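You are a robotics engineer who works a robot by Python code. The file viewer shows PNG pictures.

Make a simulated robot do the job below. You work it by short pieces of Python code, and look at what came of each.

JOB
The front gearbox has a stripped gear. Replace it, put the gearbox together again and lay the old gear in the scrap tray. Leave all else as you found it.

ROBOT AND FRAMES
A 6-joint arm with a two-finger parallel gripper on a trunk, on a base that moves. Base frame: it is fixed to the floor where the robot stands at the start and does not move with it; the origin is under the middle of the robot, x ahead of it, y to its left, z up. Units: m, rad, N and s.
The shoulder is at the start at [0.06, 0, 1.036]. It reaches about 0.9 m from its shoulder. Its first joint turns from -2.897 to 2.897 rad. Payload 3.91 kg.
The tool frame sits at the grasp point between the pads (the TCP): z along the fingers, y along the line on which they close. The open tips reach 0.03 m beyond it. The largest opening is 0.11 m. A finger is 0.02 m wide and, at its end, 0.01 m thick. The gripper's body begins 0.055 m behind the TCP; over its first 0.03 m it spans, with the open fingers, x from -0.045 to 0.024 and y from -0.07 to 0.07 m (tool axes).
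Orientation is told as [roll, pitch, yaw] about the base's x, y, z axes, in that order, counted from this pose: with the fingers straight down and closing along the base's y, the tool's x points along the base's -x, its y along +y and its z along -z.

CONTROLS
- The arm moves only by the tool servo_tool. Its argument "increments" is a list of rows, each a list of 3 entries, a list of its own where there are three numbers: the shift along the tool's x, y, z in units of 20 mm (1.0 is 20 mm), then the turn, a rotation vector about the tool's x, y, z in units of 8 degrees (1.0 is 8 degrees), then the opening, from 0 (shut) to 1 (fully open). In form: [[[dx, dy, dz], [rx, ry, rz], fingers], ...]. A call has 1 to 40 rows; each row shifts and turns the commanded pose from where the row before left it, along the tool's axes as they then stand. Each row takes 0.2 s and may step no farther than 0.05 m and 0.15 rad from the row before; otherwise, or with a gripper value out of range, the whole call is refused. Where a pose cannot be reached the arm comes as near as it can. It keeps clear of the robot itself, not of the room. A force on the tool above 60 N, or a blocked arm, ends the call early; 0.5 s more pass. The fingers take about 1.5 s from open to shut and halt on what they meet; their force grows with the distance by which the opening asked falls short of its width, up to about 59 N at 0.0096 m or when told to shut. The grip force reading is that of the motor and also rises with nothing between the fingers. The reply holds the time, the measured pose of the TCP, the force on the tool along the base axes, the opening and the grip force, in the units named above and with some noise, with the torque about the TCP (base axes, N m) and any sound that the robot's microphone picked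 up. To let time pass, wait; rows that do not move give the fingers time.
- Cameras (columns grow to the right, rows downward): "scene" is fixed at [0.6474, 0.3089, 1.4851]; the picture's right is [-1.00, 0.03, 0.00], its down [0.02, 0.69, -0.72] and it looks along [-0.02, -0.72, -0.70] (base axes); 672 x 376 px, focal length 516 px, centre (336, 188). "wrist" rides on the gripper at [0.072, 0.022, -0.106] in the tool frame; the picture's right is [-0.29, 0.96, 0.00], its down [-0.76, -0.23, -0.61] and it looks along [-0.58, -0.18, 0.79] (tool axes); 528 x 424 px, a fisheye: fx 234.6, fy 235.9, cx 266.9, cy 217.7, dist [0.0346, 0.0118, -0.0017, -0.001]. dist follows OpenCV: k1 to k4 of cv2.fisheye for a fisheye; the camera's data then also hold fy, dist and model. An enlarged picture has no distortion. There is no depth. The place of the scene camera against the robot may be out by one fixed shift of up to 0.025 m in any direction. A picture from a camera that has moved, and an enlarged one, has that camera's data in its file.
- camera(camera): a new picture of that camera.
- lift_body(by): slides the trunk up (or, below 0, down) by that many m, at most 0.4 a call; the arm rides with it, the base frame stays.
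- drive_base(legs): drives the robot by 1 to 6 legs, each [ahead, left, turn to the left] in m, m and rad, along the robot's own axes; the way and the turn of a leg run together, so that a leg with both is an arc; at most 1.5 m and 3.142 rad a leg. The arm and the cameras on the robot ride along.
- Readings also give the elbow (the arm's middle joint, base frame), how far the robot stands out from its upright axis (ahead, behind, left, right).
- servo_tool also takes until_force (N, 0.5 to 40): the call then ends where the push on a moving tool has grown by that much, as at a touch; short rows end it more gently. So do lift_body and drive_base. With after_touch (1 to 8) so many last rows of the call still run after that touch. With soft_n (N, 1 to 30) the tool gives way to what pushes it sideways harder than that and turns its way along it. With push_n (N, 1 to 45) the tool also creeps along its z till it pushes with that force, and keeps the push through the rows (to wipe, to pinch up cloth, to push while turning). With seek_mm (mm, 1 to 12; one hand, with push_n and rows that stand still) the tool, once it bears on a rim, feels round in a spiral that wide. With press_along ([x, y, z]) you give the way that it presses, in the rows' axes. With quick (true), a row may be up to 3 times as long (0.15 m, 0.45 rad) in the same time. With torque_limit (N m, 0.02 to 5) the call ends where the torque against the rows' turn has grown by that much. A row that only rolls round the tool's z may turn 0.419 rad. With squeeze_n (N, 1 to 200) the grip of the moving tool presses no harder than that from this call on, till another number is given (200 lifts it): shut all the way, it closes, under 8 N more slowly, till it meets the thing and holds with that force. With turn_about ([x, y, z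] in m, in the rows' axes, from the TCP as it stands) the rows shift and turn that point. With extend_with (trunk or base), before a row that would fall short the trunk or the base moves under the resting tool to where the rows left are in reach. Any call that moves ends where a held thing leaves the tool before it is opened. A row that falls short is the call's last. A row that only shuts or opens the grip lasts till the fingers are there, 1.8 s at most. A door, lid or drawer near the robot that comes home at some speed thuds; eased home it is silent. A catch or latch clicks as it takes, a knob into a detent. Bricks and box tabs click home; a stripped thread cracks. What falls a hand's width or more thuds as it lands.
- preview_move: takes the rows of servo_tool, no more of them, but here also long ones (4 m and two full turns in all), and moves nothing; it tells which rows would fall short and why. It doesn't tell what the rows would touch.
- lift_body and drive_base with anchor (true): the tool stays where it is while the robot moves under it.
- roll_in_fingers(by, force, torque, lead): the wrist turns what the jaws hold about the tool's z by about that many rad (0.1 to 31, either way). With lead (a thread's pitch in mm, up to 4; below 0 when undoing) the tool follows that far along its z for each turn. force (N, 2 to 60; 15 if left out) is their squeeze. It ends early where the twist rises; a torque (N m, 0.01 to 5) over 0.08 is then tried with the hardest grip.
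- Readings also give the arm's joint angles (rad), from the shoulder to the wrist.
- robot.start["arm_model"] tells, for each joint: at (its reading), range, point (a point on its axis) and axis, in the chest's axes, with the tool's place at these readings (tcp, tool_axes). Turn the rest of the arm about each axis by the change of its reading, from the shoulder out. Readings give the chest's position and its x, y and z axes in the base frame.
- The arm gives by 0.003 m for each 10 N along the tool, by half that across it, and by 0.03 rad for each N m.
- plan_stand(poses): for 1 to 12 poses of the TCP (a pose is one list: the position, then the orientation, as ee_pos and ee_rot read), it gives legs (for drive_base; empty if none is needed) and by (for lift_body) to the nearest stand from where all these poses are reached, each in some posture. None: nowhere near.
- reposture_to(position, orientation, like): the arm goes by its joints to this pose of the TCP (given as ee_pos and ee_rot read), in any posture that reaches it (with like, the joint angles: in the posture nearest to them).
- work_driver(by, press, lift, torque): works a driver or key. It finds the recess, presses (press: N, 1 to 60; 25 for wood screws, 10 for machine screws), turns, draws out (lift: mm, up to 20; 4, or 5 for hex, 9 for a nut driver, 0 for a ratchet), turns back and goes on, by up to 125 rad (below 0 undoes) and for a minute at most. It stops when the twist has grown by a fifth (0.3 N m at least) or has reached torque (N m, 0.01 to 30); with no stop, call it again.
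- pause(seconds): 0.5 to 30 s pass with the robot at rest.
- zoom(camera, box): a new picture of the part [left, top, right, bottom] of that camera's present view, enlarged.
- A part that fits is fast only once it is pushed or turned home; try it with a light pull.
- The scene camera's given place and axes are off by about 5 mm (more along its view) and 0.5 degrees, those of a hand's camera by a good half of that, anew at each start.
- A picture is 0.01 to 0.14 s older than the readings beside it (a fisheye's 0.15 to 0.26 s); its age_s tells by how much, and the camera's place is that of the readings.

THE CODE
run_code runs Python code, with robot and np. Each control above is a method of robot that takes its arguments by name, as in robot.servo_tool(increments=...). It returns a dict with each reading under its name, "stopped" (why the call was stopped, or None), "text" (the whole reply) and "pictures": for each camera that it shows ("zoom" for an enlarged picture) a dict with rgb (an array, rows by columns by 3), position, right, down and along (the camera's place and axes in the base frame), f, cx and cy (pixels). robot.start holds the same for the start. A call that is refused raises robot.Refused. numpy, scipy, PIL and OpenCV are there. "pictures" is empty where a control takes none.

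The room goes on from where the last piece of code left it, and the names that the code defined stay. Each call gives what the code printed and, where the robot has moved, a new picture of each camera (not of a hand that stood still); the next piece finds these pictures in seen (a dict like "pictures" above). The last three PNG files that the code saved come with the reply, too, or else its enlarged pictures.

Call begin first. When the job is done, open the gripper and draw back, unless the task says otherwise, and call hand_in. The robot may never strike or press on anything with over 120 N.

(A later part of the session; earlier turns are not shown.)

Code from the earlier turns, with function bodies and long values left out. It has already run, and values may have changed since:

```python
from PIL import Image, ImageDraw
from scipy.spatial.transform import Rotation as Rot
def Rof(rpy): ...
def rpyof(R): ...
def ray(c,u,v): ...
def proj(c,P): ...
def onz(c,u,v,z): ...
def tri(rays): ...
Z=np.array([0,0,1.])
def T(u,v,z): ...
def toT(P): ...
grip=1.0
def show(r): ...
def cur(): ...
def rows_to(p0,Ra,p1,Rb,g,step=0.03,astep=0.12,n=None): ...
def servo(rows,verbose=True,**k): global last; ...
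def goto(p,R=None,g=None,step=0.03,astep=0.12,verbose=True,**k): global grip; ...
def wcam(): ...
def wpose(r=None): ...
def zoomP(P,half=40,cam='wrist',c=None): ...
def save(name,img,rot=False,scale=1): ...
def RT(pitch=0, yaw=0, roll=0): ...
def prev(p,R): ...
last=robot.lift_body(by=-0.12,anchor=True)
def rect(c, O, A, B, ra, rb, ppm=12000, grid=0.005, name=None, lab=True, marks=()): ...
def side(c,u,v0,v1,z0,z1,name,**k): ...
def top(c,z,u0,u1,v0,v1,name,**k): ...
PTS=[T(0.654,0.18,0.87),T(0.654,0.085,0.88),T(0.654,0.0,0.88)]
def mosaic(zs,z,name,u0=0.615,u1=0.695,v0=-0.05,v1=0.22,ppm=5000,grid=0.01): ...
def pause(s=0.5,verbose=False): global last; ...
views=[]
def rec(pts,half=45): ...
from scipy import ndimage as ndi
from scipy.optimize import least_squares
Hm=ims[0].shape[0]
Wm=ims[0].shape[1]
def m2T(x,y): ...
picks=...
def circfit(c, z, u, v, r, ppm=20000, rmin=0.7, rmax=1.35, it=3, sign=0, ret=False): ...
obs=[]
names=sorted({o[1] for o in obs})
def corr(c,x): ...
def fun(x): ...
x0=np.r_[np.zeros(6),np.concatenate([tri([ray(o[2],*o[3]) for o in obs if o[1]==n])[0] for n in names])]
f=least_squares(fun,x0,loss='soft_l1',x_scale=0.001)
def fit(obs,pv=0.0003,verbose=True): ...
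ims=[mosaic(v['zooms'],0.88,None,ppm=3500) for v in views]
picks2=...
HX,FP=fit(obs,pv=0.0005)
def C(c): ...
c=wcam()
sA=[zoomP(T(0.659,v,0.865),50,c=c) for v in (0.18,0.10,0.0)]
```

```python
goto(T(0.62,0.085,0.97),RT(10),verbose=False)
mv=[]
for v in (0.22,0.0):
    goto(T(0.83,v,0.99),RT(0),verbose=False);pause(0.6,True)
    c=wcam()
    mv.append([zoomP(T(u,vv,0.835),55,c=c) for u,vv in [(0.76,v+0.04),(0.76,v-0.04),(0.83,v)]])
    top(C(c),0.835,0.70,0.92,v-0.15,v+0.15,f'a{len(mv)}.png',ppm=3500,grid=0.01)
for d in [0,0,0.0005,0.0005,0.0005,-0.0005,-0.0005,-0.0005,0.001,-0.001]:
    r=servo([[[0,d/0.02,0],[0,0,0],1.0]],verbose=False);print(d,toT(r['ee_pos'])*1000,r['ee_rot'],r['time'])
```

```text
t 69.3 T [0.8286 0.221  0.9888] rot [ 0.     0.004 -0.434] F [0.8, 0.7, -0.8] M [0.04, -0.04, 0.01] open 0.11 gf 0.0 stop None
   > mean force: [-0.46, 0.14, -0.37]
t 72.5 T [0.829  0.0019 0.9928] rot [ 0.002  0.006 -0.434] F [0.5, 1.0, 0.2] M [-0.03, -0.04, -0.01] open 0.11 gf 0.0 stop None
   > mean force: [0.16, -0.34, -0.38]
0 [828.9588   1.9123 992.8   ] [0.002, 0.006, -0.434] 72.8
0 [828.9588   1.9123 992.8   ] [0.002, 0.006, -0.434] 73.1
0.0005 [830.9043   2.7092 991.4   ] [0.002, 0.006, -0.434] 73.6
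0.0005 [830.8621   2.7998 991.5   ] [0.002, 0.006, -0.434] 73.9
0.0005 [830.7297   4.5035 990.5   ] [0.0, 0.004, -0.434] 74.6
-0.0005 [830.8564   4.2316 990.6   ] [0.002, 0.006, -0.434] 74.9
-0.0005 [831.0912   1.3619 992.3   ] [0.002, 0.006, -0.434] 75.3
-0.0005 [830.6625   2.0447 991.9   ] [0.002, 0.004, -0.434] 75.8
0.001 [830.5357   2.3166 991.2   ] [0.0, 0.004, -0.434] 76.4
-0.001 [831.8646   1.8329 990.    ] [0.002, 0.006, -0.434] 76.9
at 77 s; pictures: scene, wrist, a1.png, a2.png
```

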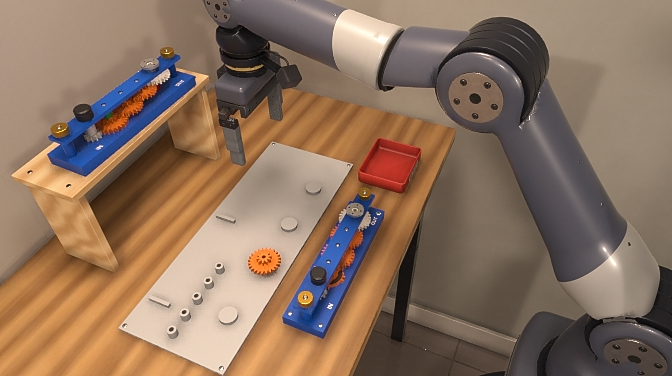

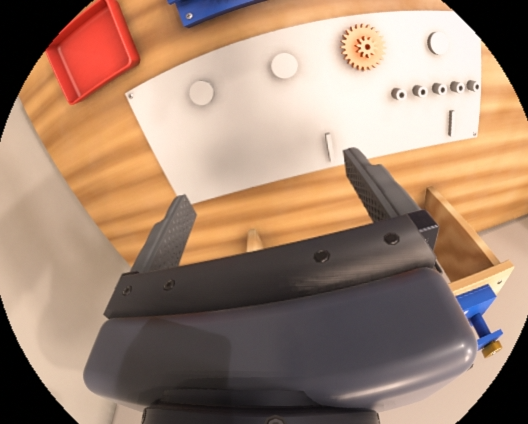

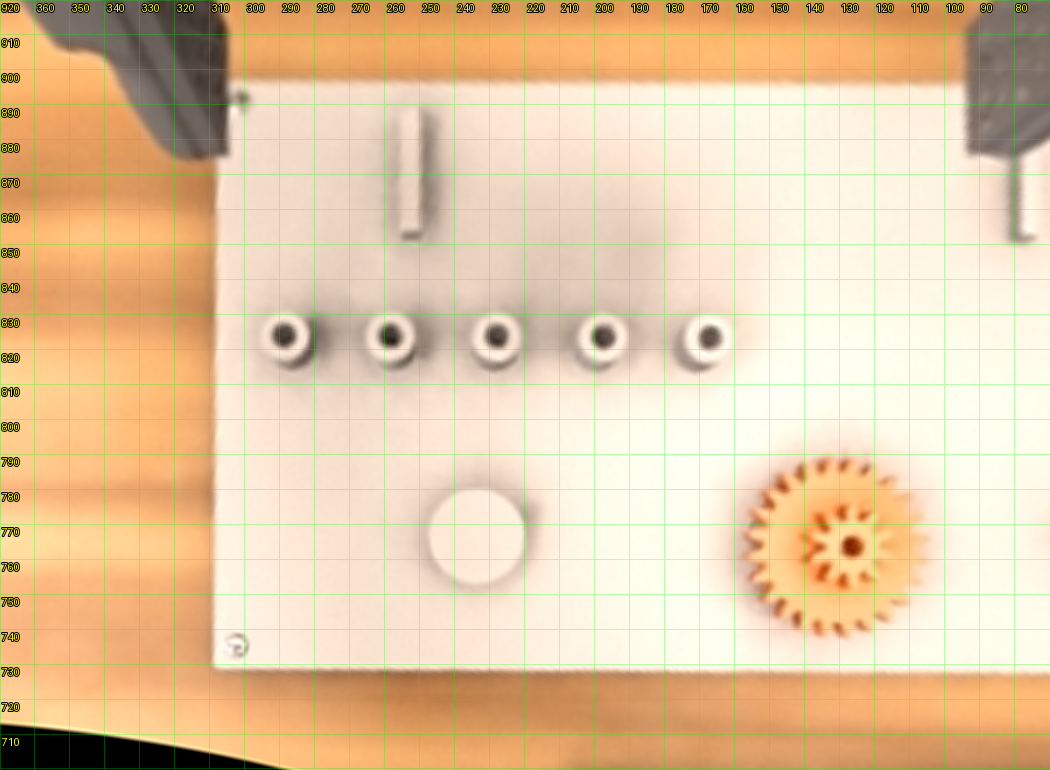

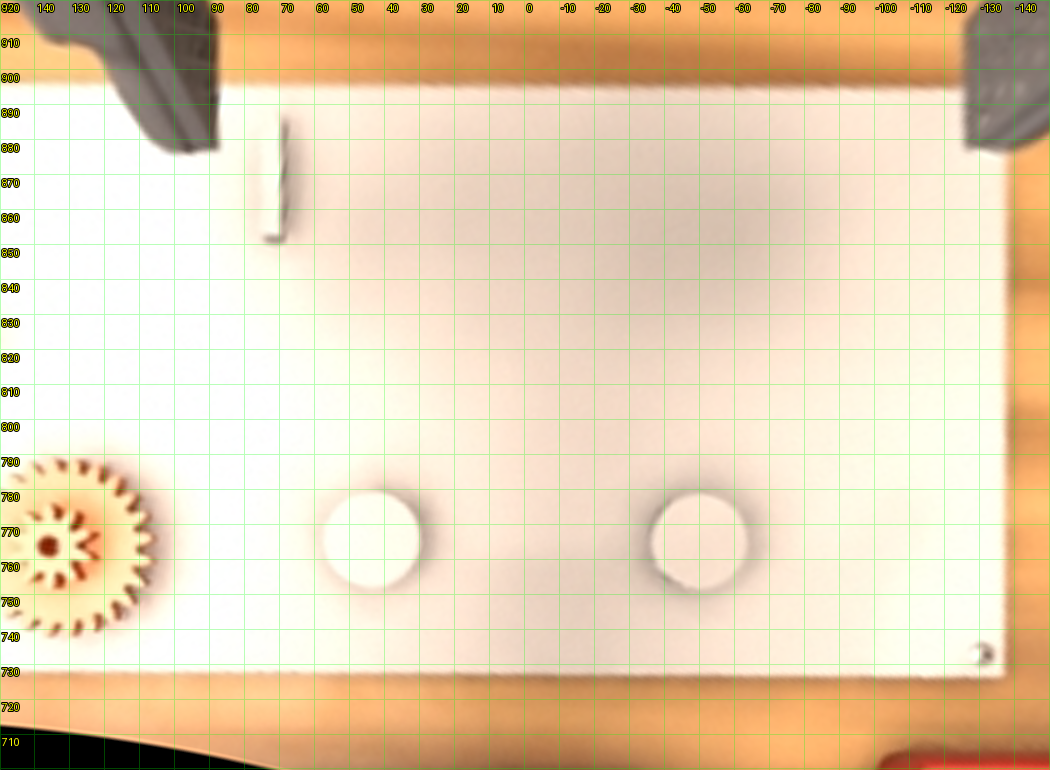

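```python
goto(T(0.66,0.085,0.945),RT(0),verbose=False);pause(0.6,True)
def h2err():
    c=wcam(); P=FP['h2']; z=C(zoomP(P,22,c=c)); p=toT(P)
    u,v,r,res=circfit(z,p[2],p[0],p[1],0.0034,sign='blue',rmin=0.6,rmax=1.5)
    return np.array([u-p[0],v-p[1]])*1000
print(h2err())
for d in [0,0.0003,0.0003,0.0003,0.0003,0.0003,0.0003,-0.0003,-0.0003,-0.0003,-0.0003,-0.0003,-0.0003]:
    r=servo([[[0,d/0.02,0],[0,0,0],1.0]],verbose=False);a=toT(r['ee_pos'])*1000
    r=pause(0.5);print(d,a,toT(r['ee_pos'])*1000,r['ee_rot'],r['joint angles'],toT(r['chest position'])*1000,h2err())
```

```text
t 80.0 T [0.6612 0.0831 0.945 ] rot [ 0.003 -0.005 -0.436] F [0.3, -0.1, -0.6] M [0.01, 0.01, 0.0] open 0.11 gf 0.1 stop None
   > mean force: [-0.18, 0.15, -0.05]
[0.422  0.6083]
0 [661.218   83.1316 945.1   ] [661.218   83.1316 945.1   ] [0.003, -0.005, -0.436] [0.002, 0.333, 0.0, 1.506, 0.002, 1.297, 0.002] [191.9174  81.5482 915.3   ] [0.4723 0.5833]
0.0003 [661.218   83.1316 945.1   ] [661.218   83.1316 945.1   ] [0.003, -0.005, -0.436] [0.002, 0.333, 0.0, 1.506, 0.002, 1.297, 0.002] [191.9174  81.5482 915.3   ] [0.4289 0.5867]
0.0003 [659.9375  83.7482 944.9   ] [660.0281  83.7904 944.9   ] [0.003, -0.005, -0.436] [-0.002, 0.333, 0.0, 1.508, 0.002, 1.293, 0.005] [191.9174  81.5482 915.3   ] [-0.6568 -0.314 ]
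0.0003 [660.5123  86.7747 945.    ] [660.5546  86.684  944.9   ] [0.003, -0.005, -0.436] [-0.003, 0.332, 0.0, 1.51, 0.002, 1.295, 0.007] [191.9174  81.5482 915.3   ] [-0.1983 -0.1774]
0.0003 [659.8473  85.3612 945.6   ] [659.8473  85.3612 945.7   ] [0.003, -0.005, -0.436] [-0.003, 0.333, 0.0, 1.51, 0.002, 1.295, 0.009] [191.9174  81.5482 915.3   ] [ 0.4947 -0.1751]
0.0003 [659.8473  85.3612 945.7   ] [659.8473  85.3612 945.7   ] [0.003, -0.005, -0.436] [-0.003, 0.333, 0.0, 1.51, 0.002, 1.295, 0.009] [191.9174  81.5482 915.3   ] [ 0.419  -0.2066]
0.0003 [659.8473  85.3612 945.7   ] [659.8473  85.3612 945.7   ] [0.003, -0.005, -0.436] [-0.003, 0.333, 0.0, 1.51, 0.002, 1.295, 0.009] [191.9174  81.5482 915.3   ] [ 0.4174 -0.1956]
-0.0003 [659.08    85.1138 945.    ] [659.08    85.1138 944.8   ] [0.003, -0.005, -0.436] [-0.003, 0.332, 0.0, 1.511, 0.002, 1.293, 0.009] [191.9174  81.5482 915.3   ] [-0.3161  0.1081]
-0.0003 [659.1223  85.0231 944.8   ] [659.1223  85.0231 944.8   ] [0.003, -0.005, -0.436] [-0.003, 0.332, 0.0, 1.511, 0.002, 1.293, 0.009] [191.9174  81.5482 915.3   ] [-0.3169  0.1239]
-0.0003 [659.08    85.1138 944.8   ] [659.08    85.1138 944.8   ] [0.003, -0.005, -0.436] [-0.003, 0.332, 0.0, 1.511, 0.002, 1.293, 0.009] [191.9174  81.5482 915.3   ] [-0.3149  0.1233]
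-0.0003 [659.08    85.1138 944.8   ] [659.9502  85.8505 944.5   ] [0.003, -0.005, -0.436] [-0.003, 0.333, 0.0, 1.51, 0.002, 1.293, 0.007] [191.9174  81.5482 915.3   ] [ 0.6571 -0.1597]
-0.0003 [660.409   84.6301 945.1   ] [660.3667  84.7207 945.    ] [0.003, -0.005, -0.436] [-0.003, 0.332, 0.0, 1.51, 0.002, 1.295, 0.007] [191.9174  81.5482 915.3   ] [ 1.0387 -0.3339]
-0.0003 [659.9619  84.6423 944.6   ] [659.9619  84.6423 944.6   ] [0.003, -0.005, -0.436] [-0.003, 0.332, 0.0, 1.511, 0.002, 1.293, 0.007] [191.9174  81.5482 915.3   ] [ 1.0251 -0.3161]
at 92 s; pictures: scene, wrist, 229_zoom.png, 233_zoom.png, 237_zoom.png
```

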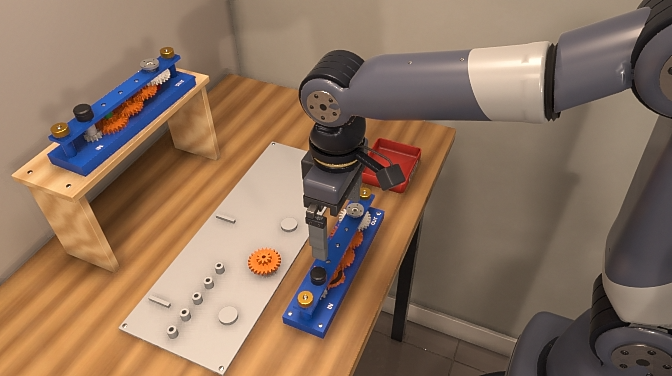

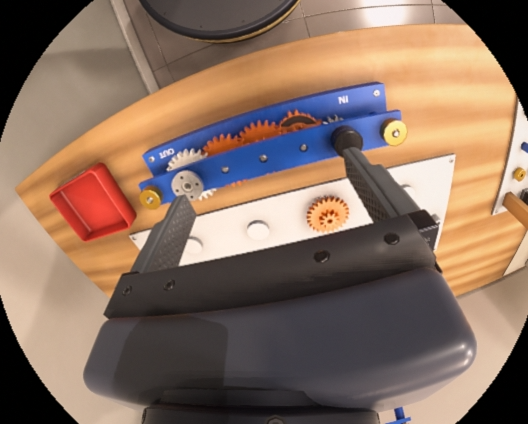

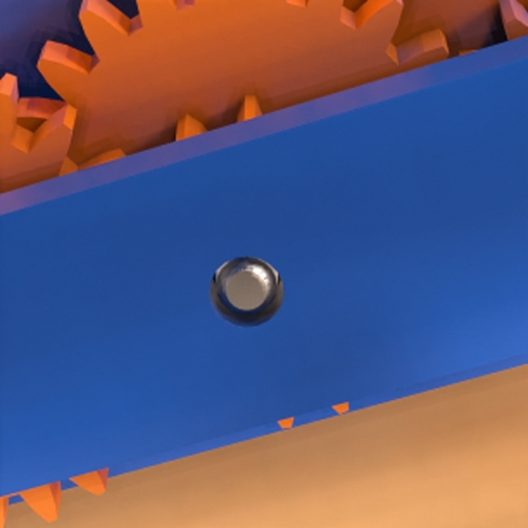

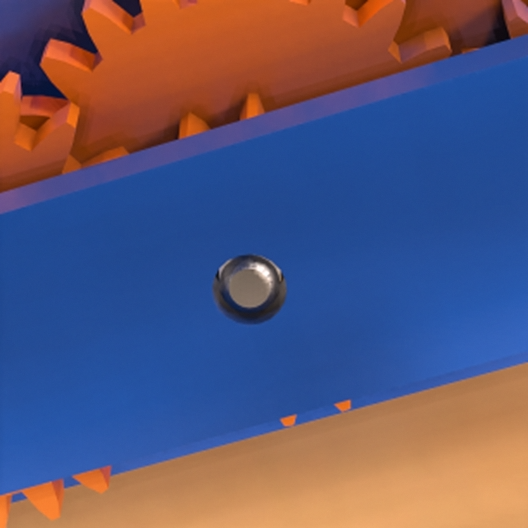

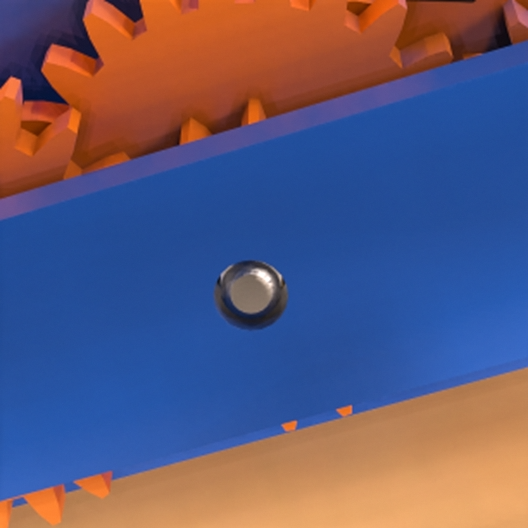

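```python
def setgrip(g,n=1,**k):
    global grip
    grip=float(g)
    return servo([[[0,0,0],[0,0,0],grip]]*n,**k)
goto(T(0.6594,0.102,0.935),RT(0),verbose=False)
setgrip(0.0,squeeze_n=10)
goto(T(0.6594,0.102,0.912),RT(0));pause(0.6,True)
c=wcam();z=zoomP(np.array(last['ee_pos'])-Z*0.025,45,c=c);save('a0.png',z['rgb'],rot=True,scale=1.5);zf=z;zf_ee=cur()
def down(dist,force=3,step=0.001,**k):
    n=int(np.ceil(dist/step))
    return servo([[[0,0,dist/n/0.02],[0,0,0],grip]]*n,until_force=force,**k)
down(0.014,3);pause(0.6,True)
c=wcam();z=zoomP(np.array(last['ee_pos'])-Z*0.025,45,c=c);save('a1.png',z['rgb'],rot=True,scale=1.5);zf2=z;zf2_ee=cur()
goto(T(0.6594,0.102,0.935),RT(0))
```

```text
t 97.9 T [0.6586 0.1019 0.9356] rot [-0.006 -0.002 -0.436] F [-0.2, 0.3, 0.1] M [-0.02, 0.0, 0.02] open 0.0289 gf 0.0 stop None
   > mean force: [-0.04, 0.03, 0.01]
   > joints allow a turn about the tool's z of: [2.967, -2.967]
t 98.8 T [0.6595 0.1012 0.9105] rot [ 0.007 -0.001 -0.437] F [0.1, -0.1, 0.0] M [-0.01, -0.03, -0.03] open 0.0137 gf 0.4 stop None
   > joints allow a turn about the tool's z of: [2.967, -2.967]
t 99.4 T [0.6596 0.1009 0.9108] rot [ 0.004  0.002 -0.437] F [-1.2, -0.3, 0.0] M [-0.03, 0.02, -0.02] open 0.0 gf 0.0 stop None
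   > mean force: [-0.52, 0.36, -0.03]
t 102.2 T [0.6598 0.1023 0.9009] rot [ 0.004  0.002 -0.437] F [0.0, -1.1, 0.9] M [-0.04, -0.03, 0.03] open 0.0 gf 13.1 stop stopped in row 11: the force on the tool changed by as much as was asked; the commanded pose now lies on the row's line, as far along as the tool got
   > joints allow a turn about the tool's z of: [2.967, -2.967]
   > stopped in row 11: the force on the tool changed by as much as was asked; the commanded pose now lies on the row's line, as far along as the tool got
t 102.8 T [0.6598 0.1023 0.9009] rot [ 0.004  0.002 -0.437] F [0.8, -0.1, 2.5] M [-0.02, -0.03, -0.01] open 0.0 gf 13.7 stop None
   > mean force: [0.62, -0.56, 1.41]
t 103.5 T [0.66   0.1023 0.9373] rot [-0.004  0.001 -0.436] F [0.0, -0.2, 0.3] M [0.02, -0.02, 0.0] open 0.0 gf 12.9 stop None
   > joints allow a turn about the tool's z of: [2.967, -2.967]
at 104 s; pictures: scene, wrist, a0.png, a1.png
```

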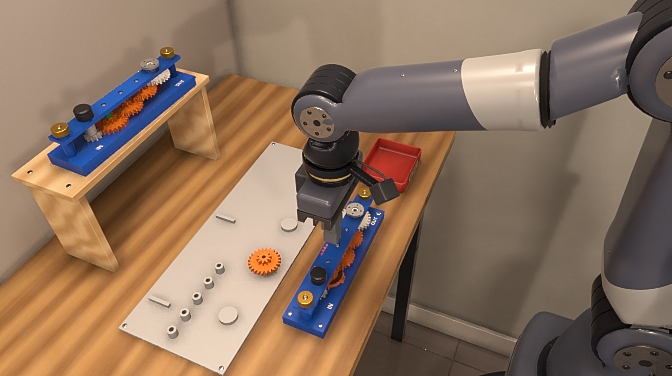

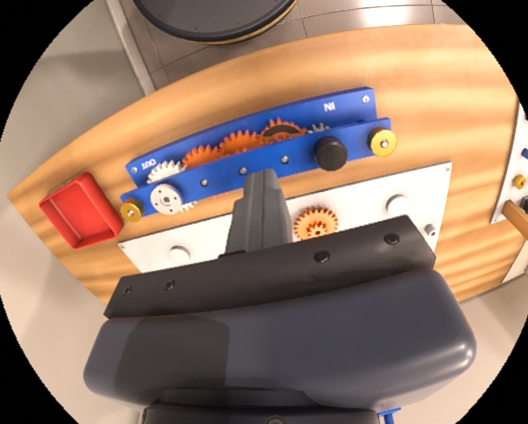

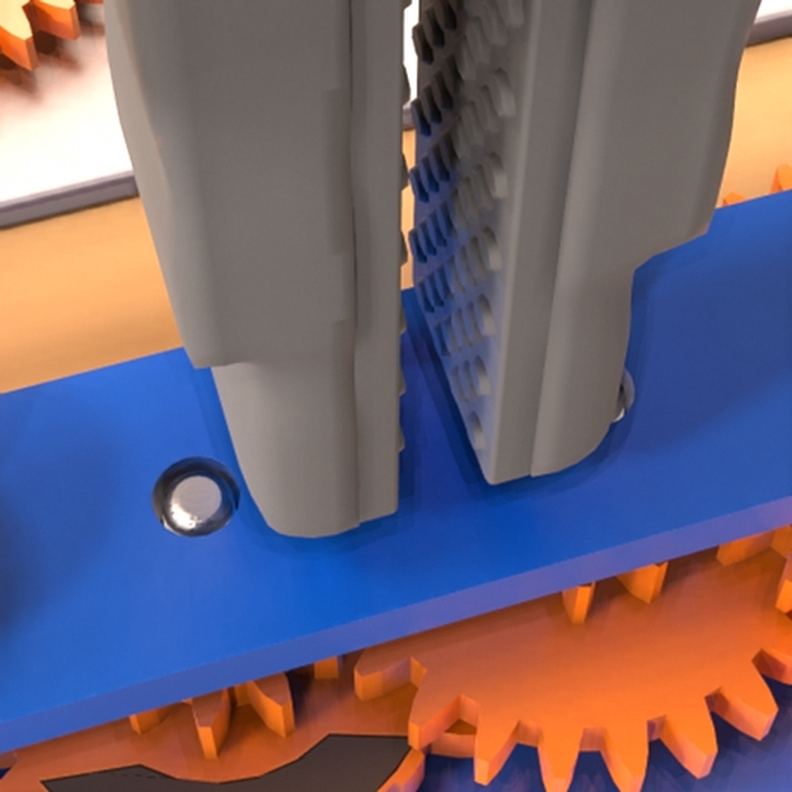

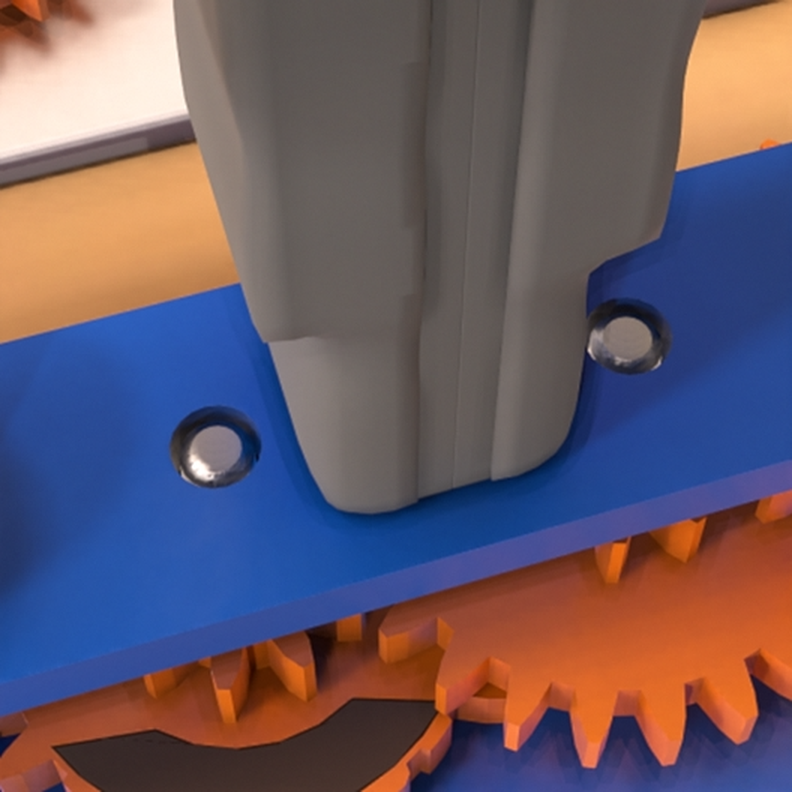

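```python
def toolray(c,ee,u,v):
    o,d=ray(c,u,v); p,R=ee
    return R.T@(o-p),R.T@d
for nm,x in [('raw',np.zeros(6)),('fit1',np.array([0.0016,-0.0006,-0.0002,0.0049,0.0024,-0.0016])),('fit2',HX)]:
    o,d=toolray(corr(zf2,x),zf2_ee,527.3-455/1.5,527.3-489/1.5)
    print(nm,o*1000,'x=10:',(o+d*(0.01-o[0])/d[0])*1000,'z=30:',(o+d*(0.03-o[2])/d[2])*1000,'z=28',(o+d*(0.028-o[2])/d[2])*1000)
# finger corners from the open hand
pause(0.3);setgrip(1.0);pause(1.5,True)
c=wcam();ee=cur()
zl=zoomP(ee[0]+ee[1]@np.array([0,0.055,0.022]),30,c=c);zr=zoomP(ee[0]+ee[1]@np.array([0,-0.055,0.022]),30,c=c)
rect(C(zl),ee[0]+ee[1][:,1]*0.055,ee[1][:,0],ee[1][:,2],(-0.02,0.02),(0.0,0.04),ppm=18000,grid=0.002,name='a0.png')
rect(C(zr),ee[0]-ee[1][:,1]*0.055,ee[1][:,0],ee[1][:,2],(-0.02,0.02),(0.0,0.04),ppm=18000,grid=0.002,name='a1.png');
```

```text
raw [  72.0439   21.4082 -108.8714] x=10: [10.     -2.2971 25.6692] z=30: [ 8.0028 -3.0602 30.    ] z=28 [ 8.9251 -2.7078 28.    ]
fit1 [  72.1563   23.1129 -108.6682] x=10: [10.     -0.3562 27.6104] z=30: [ 8.9101 -0.7677 30.    ] z=28 [ 9.8223 -0.4233 28.    ]
fit2 [  72.3929   23.2943 -110.761 ] x=10: [10.     -0.4147 25.7471] z=30: [ 8.0562 -1.1534 30.    ] z=28 [ 8.9703 -0.806  28.    ]
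Traceback (most recent call last):
  File "code20", line 9, in <module>
    pause(0.3);setgrip(1.0);pause(1.5,True)
    ~~~~~^^^^^
  File "code13", line 4, in pause
    last=robot.pause(seconds=s)
Refused: 0.3 is not a number from 0.5 to 30
at 104 s; pictures: none, as the robot has not moved
```

```python
setgrip(1.0,squeeze_n=200);pause(1.5,True)
c=wcam();ee=cur()
zl=zoomP(ee[0]+ee[1]@np.array([0,0.055,0.022]),30,c=c);zr=zoomP(ee[0]+ee[1]@np.array([0,-0.055,0.022]),30,c=c)
rect(C(zl),ee[0]+ee[1][:,1]*0.055,ee[1][:,0],ee[1][:,2],(-0.02,0.02),(0.0,0.04),ppm=18000,grid=0.002,name='a0.png')
rect(C(zr),ee[0]-ee[1][:,1]*0.055,ee[1][:,0],ee[1][:,2],(-0.02,0.02),(0.0,0.04),ppm=18000,grid=0.002,name='a1.png');
```

```text
t 105.3 T [0.6596 0.1021 0.9373] rot [-0.004 -0.002 -0.434] F [0.3, -0.4, -0.7] M [0.0, 0.05, 0.0] open 0.1097 gf 0.1 stop None
   > mean force: [0.14, -0.1, -0.01]
   > joints allow a turn about the tool's z of: [2.967, -2.967]
t 106.8 T [0.6596 0.1021 0.9373] rot [-0.004 -0.002 -0.434] F [0.0, 0.0, -0.6] M [-0.01, 0.01, 0.0] open 0.1097 gf 0.0 stop None
   > mean force: [-0.19, 0.01, 0.05]
at 107 s; pictures: scene, wrist, a0.png, a1.png
```

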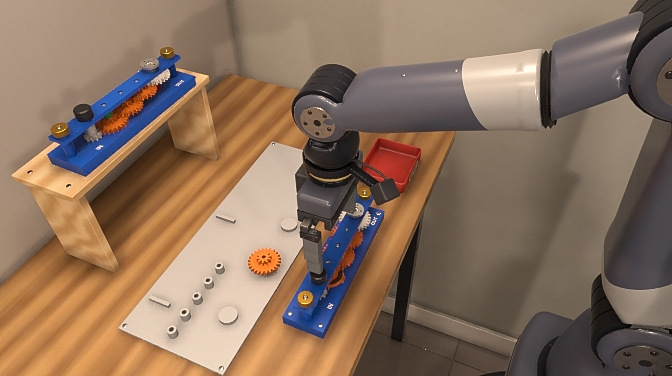

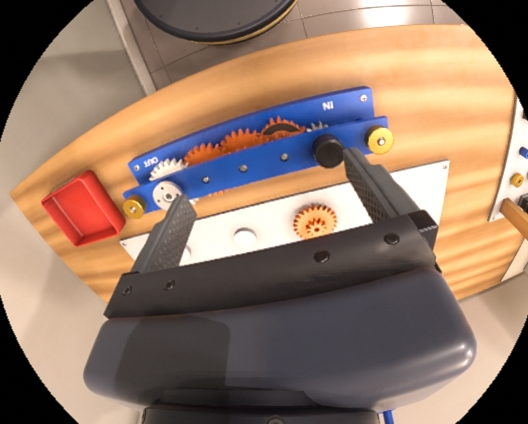

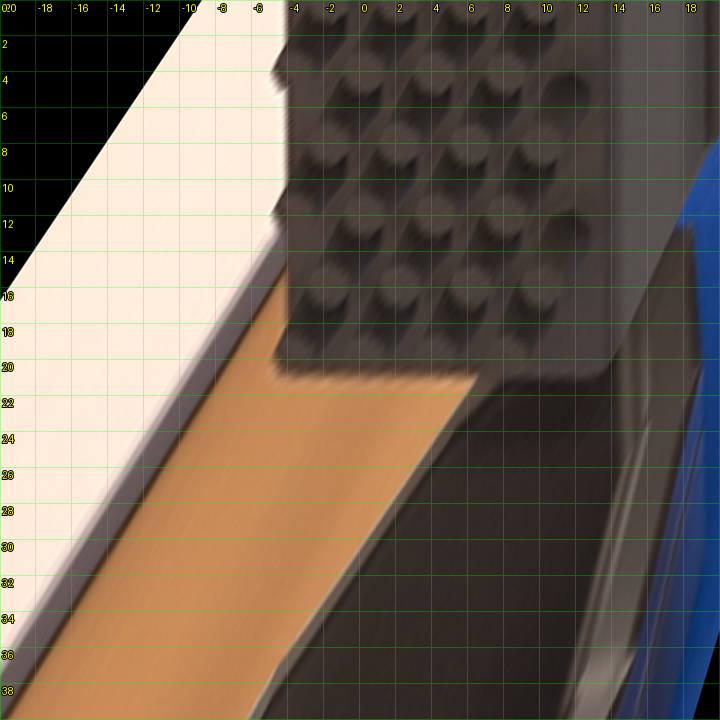

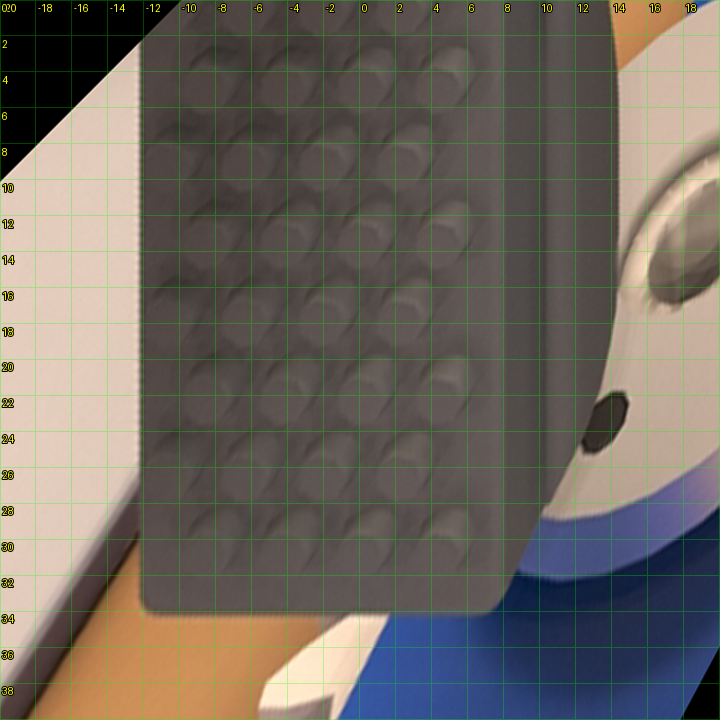

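```python
goto(T(0.60,0.085,0.96),RT(0),verbose=False)
fing=[]
for g in (0.75,0.45,0.2,0.0):
    setgrip(g,verbose=False);pause(1.0)
    c=wcam();ee=cur();op=last['opening']
    zs=[zoomP(ee[0]+ee[1]@np.array([0.005,s*op/2,0.015]),30,c=c) for s in (1,-1)]
    fing.append((op,ee,zs))
rowsi=[]
for op,ee,zs in fing:
    row=[]
    for s,z in zip((1,-1),zs):
        y=s*op/2
        rect(C(z),ee[0]+ee[1][:,0]*0.01,ee[1][:,1],ee[1][:,2],(y+0.014,y-0.014),(0.016,0.034),ppm=18000,grid=0.002,name='t.png')
        row.append(np.array(Image.open('t.png'))[:323,:503])
    rowsi.append(np.hstack(row)); print(op)
import os; os.remove('t.png')
save('a0.png',np.vstack(rowsi))
```

```text
0.0825
0.0495
0.0218
0.0
at 115 s; pictures: scene, wrist, a0.png
```

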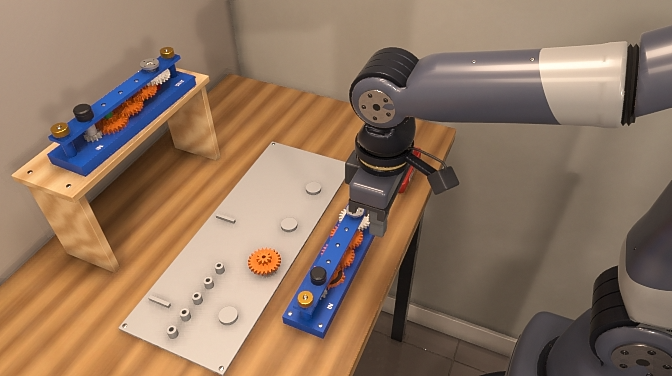

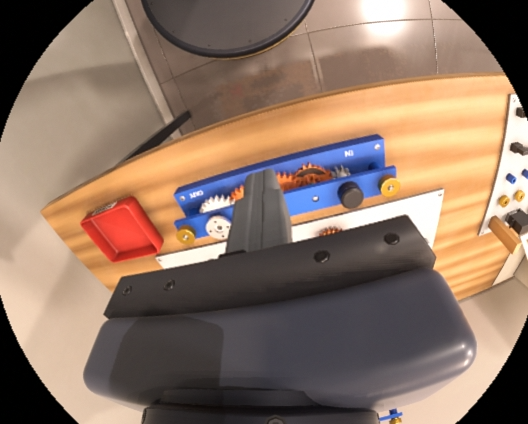

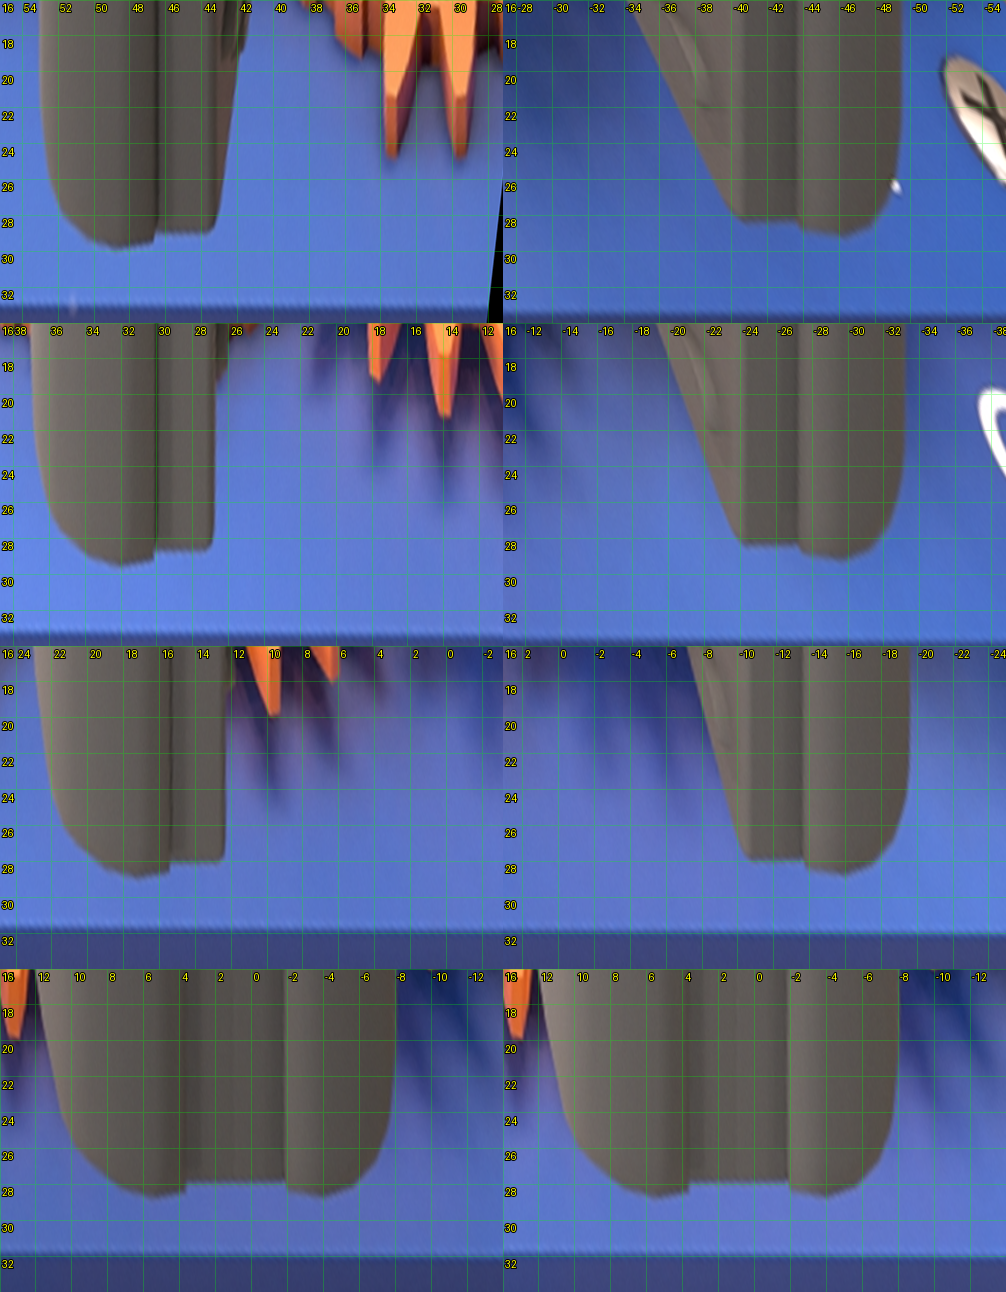

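```python
def rel(c,ee):
    p,R=ee; M=np.stack([c['right'],c['down'],c['along']],1)
    return R.T@(np.array(c['position'])-p)*1000, R.T@M
Mref=None
for nm,c,ee in [('zf',zf,zf_ee),('zf2',zf2,zf2_ee)]+[('f',f_[2][0],f_[1]) for f_ in fing]+[('v',v['zooms'][0],(v['zooms'][0]['ee'][0],Rof(v['zooms'][0]['ee'][1]))) for v in views]:
    o,M=rel(c,ee)
    if Mref is None: Mref=M
    print(nm,o,Rot.from_matrix(M@Mref.T).as_rotvec(),c['f'],c['cx'],c['cy'])
ee=zf2_ee
rect(C(zf2),ee[0]+ee[1][:,0]*0.01,ee[1][:,1],ee[1][:,2],(0.014,-0.014),(0.016,0.034),ppm=18000,grid=0.002,name='a0.png');
```

```text
zf [  71.6978   22.5578 -107.7675] [ 0.  0. -0.] 1316.6 275.2 455.9
zf2 [  72.0439   21.4082 -108.8714] [-0.0006 -0.0007 -0.    ] 1314.8 269.3 461.8
f [  72.6174   23.5667 -106.8109] [ 0.001  -0.0016  0.0019] 1833.1 -252.6 652.6
f [  72.5267   23.3952 -106.8578] [-0.0005 -0.0013  0.0019] 1958.2 -34.1 608.1
f [  71.5107   22.8709 -105.4604] [ 0.0013 -0.0004  0.0029] 1969.7 149.4 563.0
f [  71.4624   23.004  -105.5601] [ 0.0018 -0.0002  0.003 ] 1969.7 306.8 518.5
v [  71.6241   19.7494 -106.4928] [0.0009 0.0009 0.003 ] 1198.7 686.6 359.6
v [  72.5095   22.1672 -107.5265] [0.0013 0.0011 0.0018] 1191.6 624.3 551.0
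v [  70.6725   22.6458 -105.9227] [ 0.0003 -0.0019  0.0012] 1318.3 67.7 280.1
v [  71.3012   24.3266 -107.7269] [-0.0002  0.0004  0.0023] 1229.5 251.5 678.4
v [  72.2494   21.8208 -106.7439] [ 0.0015 -0.0002  0.0034] 923.3 -198.9 786.5
v [  73.407    22.7118 -106.4266] [ 0.0029 -0.0034  0.0022] 779.3 -358.2 608.3
v [  72.9563   21.8438 -106.3982] [ 0.0024 -0.0013  0.003 ] 1162.6 280.6 766.1
v [  72.4683   23.5247 -106.0025] [ 0.0022 -0.0014  0.0034] 809.5 320.6 982.2
v [  72.7771   21.829  -105.7782] [-0.001  -0.0004  0.0043] 987.7 786.4 630.4
v [  70.298    23.2641 -107.7217] [-0.0015  0.0002  0.0028] 707.9 -261.2 827.3
v [  72.921    22.8223 -106.9427] [-0.0001  0.0006  0.0007] 861.5 -347.1 570.9
v [  71.1965   21.7481 -106.8038] [0.0011 0.0018 0.0011] 1010.6 -42.4 802.4
v [  72.2439   23.4119 -106.8256] [ 0.0006 -0.0006  0.0049] 648.9 -359.7 649.9
at 115 s; pictures: a0.png
```

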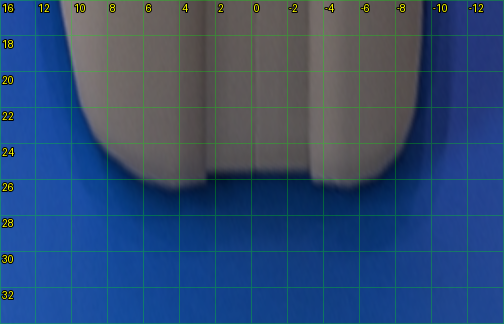

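```python
L=[(zf,zf_ee),(zf2,zf2_ee)]+[(f_[2][0],f_[1]) for f_ in fing[::2]]+[(v['zooms'][0],(v['zooms'][0]['ee'][0],Rof(v['zooms'][0]['ee'][1]))) for v in views]
oo=np.mean([rel(c,ee)[0] for c,ee in L],0)/1000; MM=Rot.from_matrix([rel(c,ee)[1] for c,ee in L]).mean().as_matrix()
print(oo,MM.T)
YOFF=0.0007
def tool(c):
    M=np.stack([c['right'],c['down'],c['along']],1); R=Rot.from_matrix(M@MM.T).as_matrix()
    return np.array(c['position'])-R@oo+R[:,1]*YOFF,R
def lm(P,r=0.0034,sign='blue',c=None,half=22):
    if c is None: c=wcam()
    z=C(zoomP(P,half,c=c)); p=toT(P)
    u,v,rr,res=circfit(z,p[2],p[0],p[1],r,sign=sign,rmin=0.6,rmax=1.5)
    return np.array([u-p[0],v-p[1],0]),rr,res
setgrip(0.6,verbose=False)
goto(T(0.66,0.085,0.935),RT(0),verbose=False);pause(0.6)
def meas():
    c=wcam();p,R=tool(c);e,_,_=lm(FP['h2'],c=c)
    return toT(last['ee_pos'])*1000,toT(p)*1000,(toT(p)-e)*1000
print(*meas())
for d in [(0,.5,0),(0,.5,0),(0,.5,0),(0,-.5,0),(0,-.5,0),(0,-.5,0),(.5,0,0),(.5,0,0),(.5,0,0),(-.5,0,0),(-.5,0,0),(-.5,0,0),(0,0,3),(0,0,3),(0,0,-3),(0,0,-3)]:
    r=servo([[[x/20 for x in d],[0,0,0],grip]],verbose=False)
    r=pause(0.5);print(d,*meas())
```

```text
[ 0.072   0.0225 -0.1068] [[-0.2899  0.9571 -0.0003]
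 [-0.76   -0.2304 -0.6077]
 [-0.5817 -0.176   0.7941]]
[659.1284  85.2466 934.3   ] [659.0245  87.3568 933.6695] [659.4645  86.1861 933.6695]
(0, 0.5, 0) [659.2979  86.5394 935.2   ] [659.1024  86.8599 933.8411] [659.9144  87.1152 933.8411]
(0, 0.5, 0) [661.5637  87.596  934.7   ] [660.006   88.2839 933.6935] [660.155   87.5851 933.6935]
(0, 0.5, 0) [660.9054  88.0613 934.8   ] [660.9726  87.8691 934.7341] [660.5051  88.0832 934.7341]
(0, -0.5, 0) [660.9054  88.0613 934.8   ] [660.8852  87.8229 934.7371] [660.4792  88.0655 934.7371]
(0, -0.5, 0) [660.6147  85.6087 935.4   ] [660.3118  86.6389 934.2291] [660.3888  87.2078 934.2291]
(0, -0.5, 0) [660.7053  85.6509 935.4   ] [660.3253  86.6391 934.3381] [660.3738  87.2328 934.3381]
(0.5, 0, 0) [658.3254  86.9686 933.9   ] [659.8516  87.4928 933.632 ] [659.8547  86.983  933.632 ]
(0.5, 0, 0) [657.8784  86.9808 933.5   ] [659.4107  87.5029 933.2365] [659.4686  86.9799 933.2365]
(0.5, 0, 0) [658.5668  85.9778 934.4   ] [659.132   87.1825 933.4188] [659.2154  87.0225 933.4188]
(-0.5, 0, 0) [658.5668  85.9778 934.4   ] [659.13    87.1833 933.4172] [659.2395  87.0233 933.4172]
(-0.5, 0, 0) [659.7873  86.4366 933.9   ] [659.9896  88.5966 933.6556] [660.3697  87.8432 933.6556]
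(-0.5, 0, 0) [659.8295  86.3459 934.    ] [659.9945  88.5897 933.6603] [660.3506  87.8284 933.6603]
(0, 0, 3) [659.6783  85.7237 932.4   ] [659.9937  87.4939 932.5225] [659.6926  87.0969 932.5225]
(0, 0, 3) [660.1136  86.9198 928.2   ] [661.3203  87.7403 928.2377] [660.3188  87.4826 928.2377]
(0, 0, -3) [660.47    86.8653 931.8   ] [660.9782  87.4979 931.6309] [660.5171  86.7928 931.6309]
(0, 0, -3) [660.911   86.6296 934.9   ] [660.2348  87.1511 934.7728] [660.2762  87.2248 934.7728]
at 134 s; pictures: scene, wrist, 339_zoom.png, 343_zoom.png, 347_zoom.png
```

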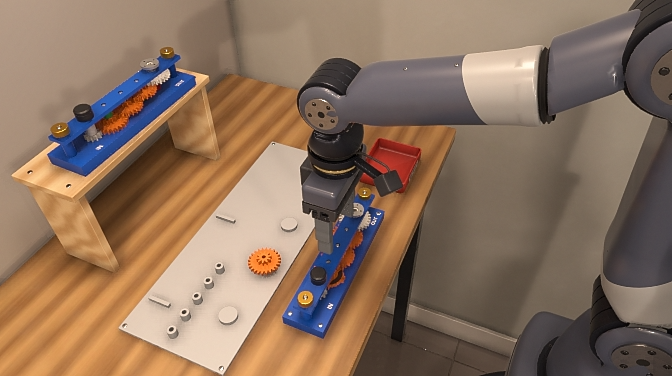

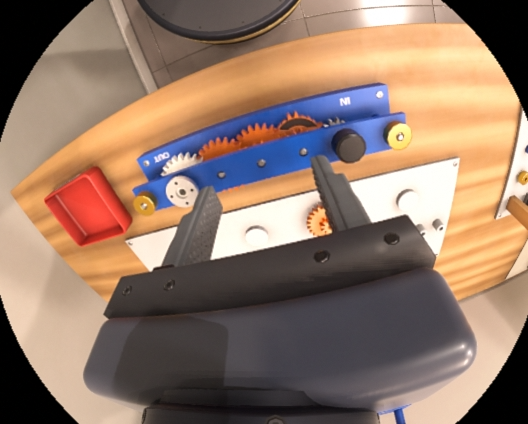

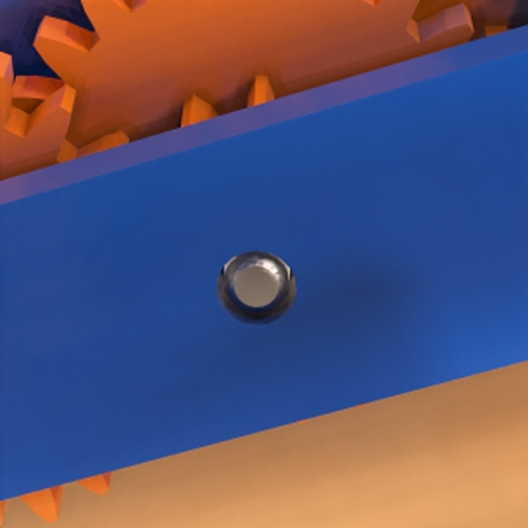

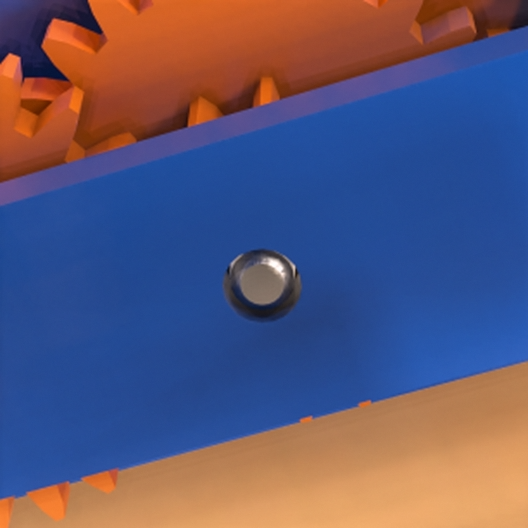

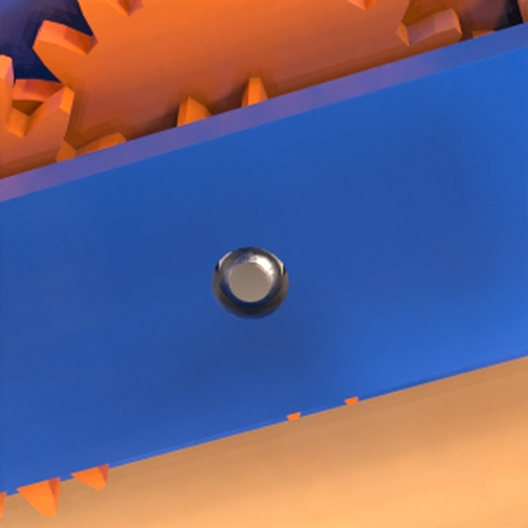

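```python
CP=T(0.6602,0.0872,0.9342); CR=tool(wcam())[1]
def sync(gp=0.3,gr=0.3,c=None):
    global CP,CR
    if c is None: c=wcam()
    p,R=tool(c)
    dp=p-CP; dr=Rot.from_matrix(R@CR.T).as_rotvec()
    CP=CP+gp*dp; CR=Rot.from_rotvec(gr*dr).as_matrix()@CR
    return toT(dp)*1000,toT(dr)
def go(p=None,R=None,g=None,step=0.03,astep=0.12,verbose=False,n=None,**k):
    global grip,CP,CR
    if g is not None: grip=float(g)
    p=CP.copy() if p is None else np.array(p,float)
    R=CR.copy() if R is None else R
    rows=rows_to(CP,CR,p,R,grip,step,astep,n)
    stopped=False
    while rows and not stopped:
        r=servo(rows[:40],verbose=False,**k); rows=rows[40:]
        stopped=bool(r['stopped'])
    if stopped:
        m=np.array(r['ee_pos']); d=p-CP; Ln=np.linalg.norm(d)
        rv=Rot.from_matrix(CR.T@R).as_rotvec()
        if Ln>1e-4: fr=np.clip((m-CP)@d/Ln**2,0,1)
        else: fr=np.clip(Rot.from_matrix(CR.T@Rof(r['ee_rot'])).as_rotvec()@rv/max(rv@rv,1e-12),0,1)
        CP=CP+fr*d; CR=CR@Rot.from_rotvec(fr*rv).as_matrix()
    else: CP,CR=p,R
    if verbose or stopped: st()
    return r
def st():
    r=last
    ex=[l for l in r['text'].split('\n') if not l.startswith(('time','ee_pos','ee_rot','wrist_force','moment','opening','finger_force','joint','elbow','trunk travel','robot x','stands out','chest','mean force'))]
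    F=r.get('mean force',r['wrist_force'])
    print('t',r['time'],'cmd',np.round(toT(CP)*1000,1),'ee',np.round(toT(r['ee_pos'])*1000,1),'F',np.round(toT(F),1),'M',np.round(toT(r['moment']),2),'op',r['opening'],'gf',r['finger_force'],[e[:150] for e in ex])
def dz(d,**k): return go(CP+Z*d,**k)
def settle(s=0.6,gp=0.3,gr=0.3):
    pause(s); c=wcam(); e=sync(gp,gr,c); return c
def axis(v): return 0.6594+(v-0.085)*0.003
SV=dict(IN=0.1531,s1=0.1191,s2=0.0850,s3=0.0510,OUT=0.0170,nI=0.1951,nO=-0.0250)
print(last.keys())
go(T(0.66,0.12,0.95),RT(0,-40),g=0.4);pause(0.6);print(sync(0.3,0.5))
go(T(axis(SV['IN']),SV['IN'],0.935),RT(0,-75));pause(0.6);c=wcam();print(sync(0.3,0.4,c));st()
z=C(zoomP(T(0.6596,0.153,0.89),50,c=c))
top(z,0.891,0.625,0.695,0.11,0.19,'a0.png',ppm=10000,marks=[(SV['IN'],axis(SV['IN']),0.0117)]);
```

```text
dict_keys(['stopped', 'text', 'time', 'ee_pos', 'ee_rot', 'wrist_force', 'mean force', 'moment', 'opening', 'finger_force', 'joint angles', 'elbow', 'trunk travel left (down, up)', 'robot x, y, heading', 'stands out', 'chest position', 'chest axes', 'pictures'])
(array([ 0.8228, -0.5515,  2.0855]), array([-0.005 , -0.0025, -0.0029]))
(array([ 1.2602,  0.2132, -0.2462]), array([-0.0013, -0.0017, -0.006 ]))
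t 138.3 cmd [660.  153.2 934.9] ee [659.6 153.5 934.5] F [ 0.1 -0.1 -0.2] M [-0.01 -0.    0.  ] op 0.0443 gf 0.0 []
at 138 s; pictures: scene, wrist, a0.png
```

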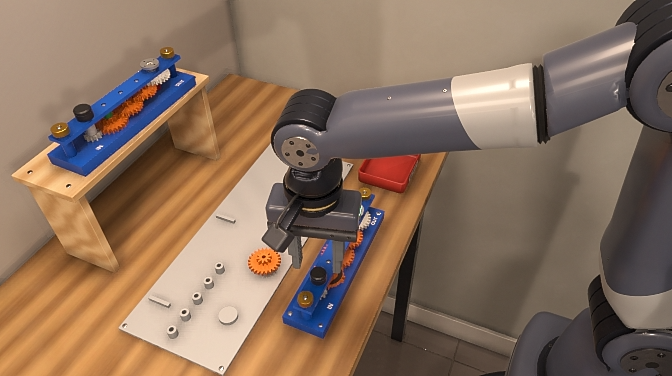

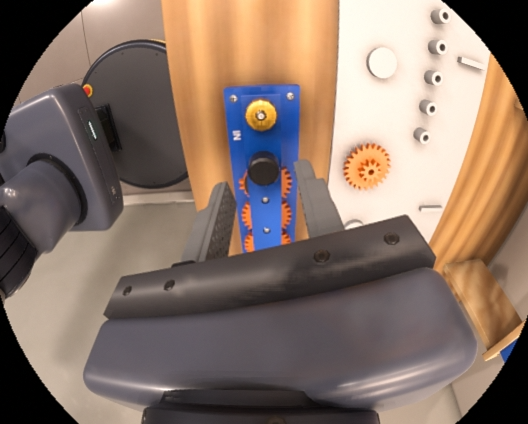

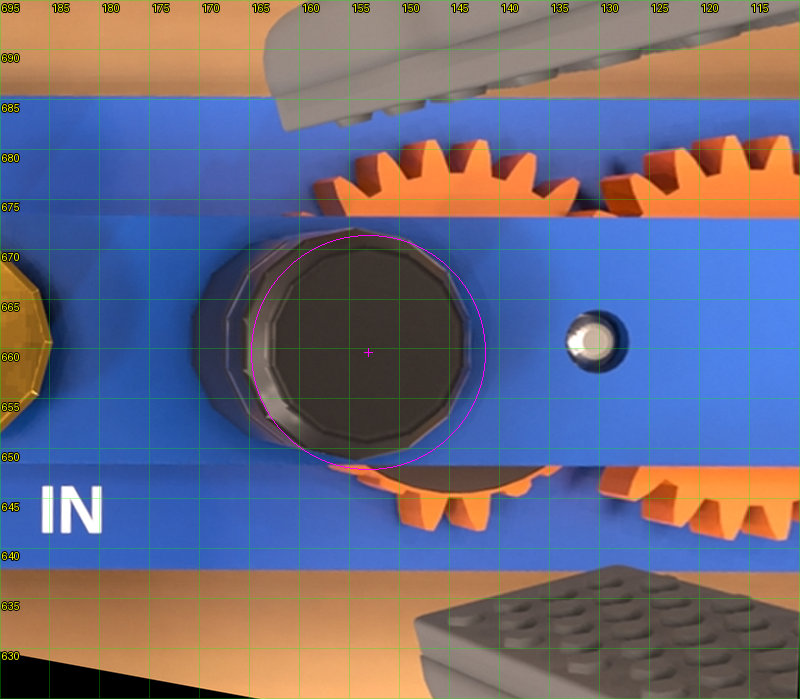

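```python
LR={'h':0.0034,'s':0.00275}
def fix(ns,gain=0.8,c=None,verbose=True):
    global CP
    if c is None: c=wcam()
    es=[]
    for n in ns:
        e,rr,res=lm(FP[n],LR[n[0]],c=c)
        if res<0.00012 and abs(rr-LR[n[0]])<0.0003: es.append(e)
        if verbose: print('  ',n,np.round(e[:2]*1000,2),round(rr*1000,2),round(res*1000,3))
    p,R=tool(c)
    if es:
        e=np.mean(es,0); d=p-T(*e)-CP; d[2]*=0.4
        CP=CP+gain*d
        if verbose: print('fix',np.round(toT(d)*1000,2))
    return c
def opening(mm): return mm/110.
fix(['h1','h2','sSW','sNW'])
pk=T(axis(SV['IN']),SV['IN'],0.9075)
go(pk,RT(0,-75),g=opening(34),step=0.01,until_force=5);pause(0.5);st()
setgrip(0.0,squeeze_n=15,verbose=False);pause(1.0);st()
dz(0.006,step=0.001,until_force=8);pause(0.6);st()
c=wcam();save('a0.png',zoomP(T(0.6596,0.153,0.88),45,c=c)['rgb'],rot=True,scale=1.5)
z=zoomP(T(0.6596,0.153,0.88),40,cam='scene');save('a1.png',z['rgb'])
```

```text
h1 [ 0.74 -0.33] 3.54 0.011
   h2 [ 0.78 -0.38] 3.54 0.011
   sSW [0.76 0.08] 3.4 0.045
   sNW [ 0.83 -0.5 ] 3.48 0.036
fix [ 0.12  0.5  -0.07]
t 140.3 cmd [659.6 153.1 907.5] ee [659.5 150.9 906.5] F [ 0.3 -0.3 -0.2] M [-0.02  0.01 -0.02] op 0.0345 gf 0.0 []
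t 142.4 cmd [659.6 153.1 907.5] ee [659.9 151.2 906.1] F [ 1.1 -0.4  0.2] M [-0.01 -0.05 -0.02] op 0.0226 gf 13.0 []
t 144.7 cmd [659.6 153.1 913.5] ee [660.8 152.4 913.2] F [ 1.3  0.  -0.4] M [-0.02 -0.07  0.05] op 0.0226 gf 12.7 []
at 145 s; pictures: scene, wrist, a0.png, a1.png
```

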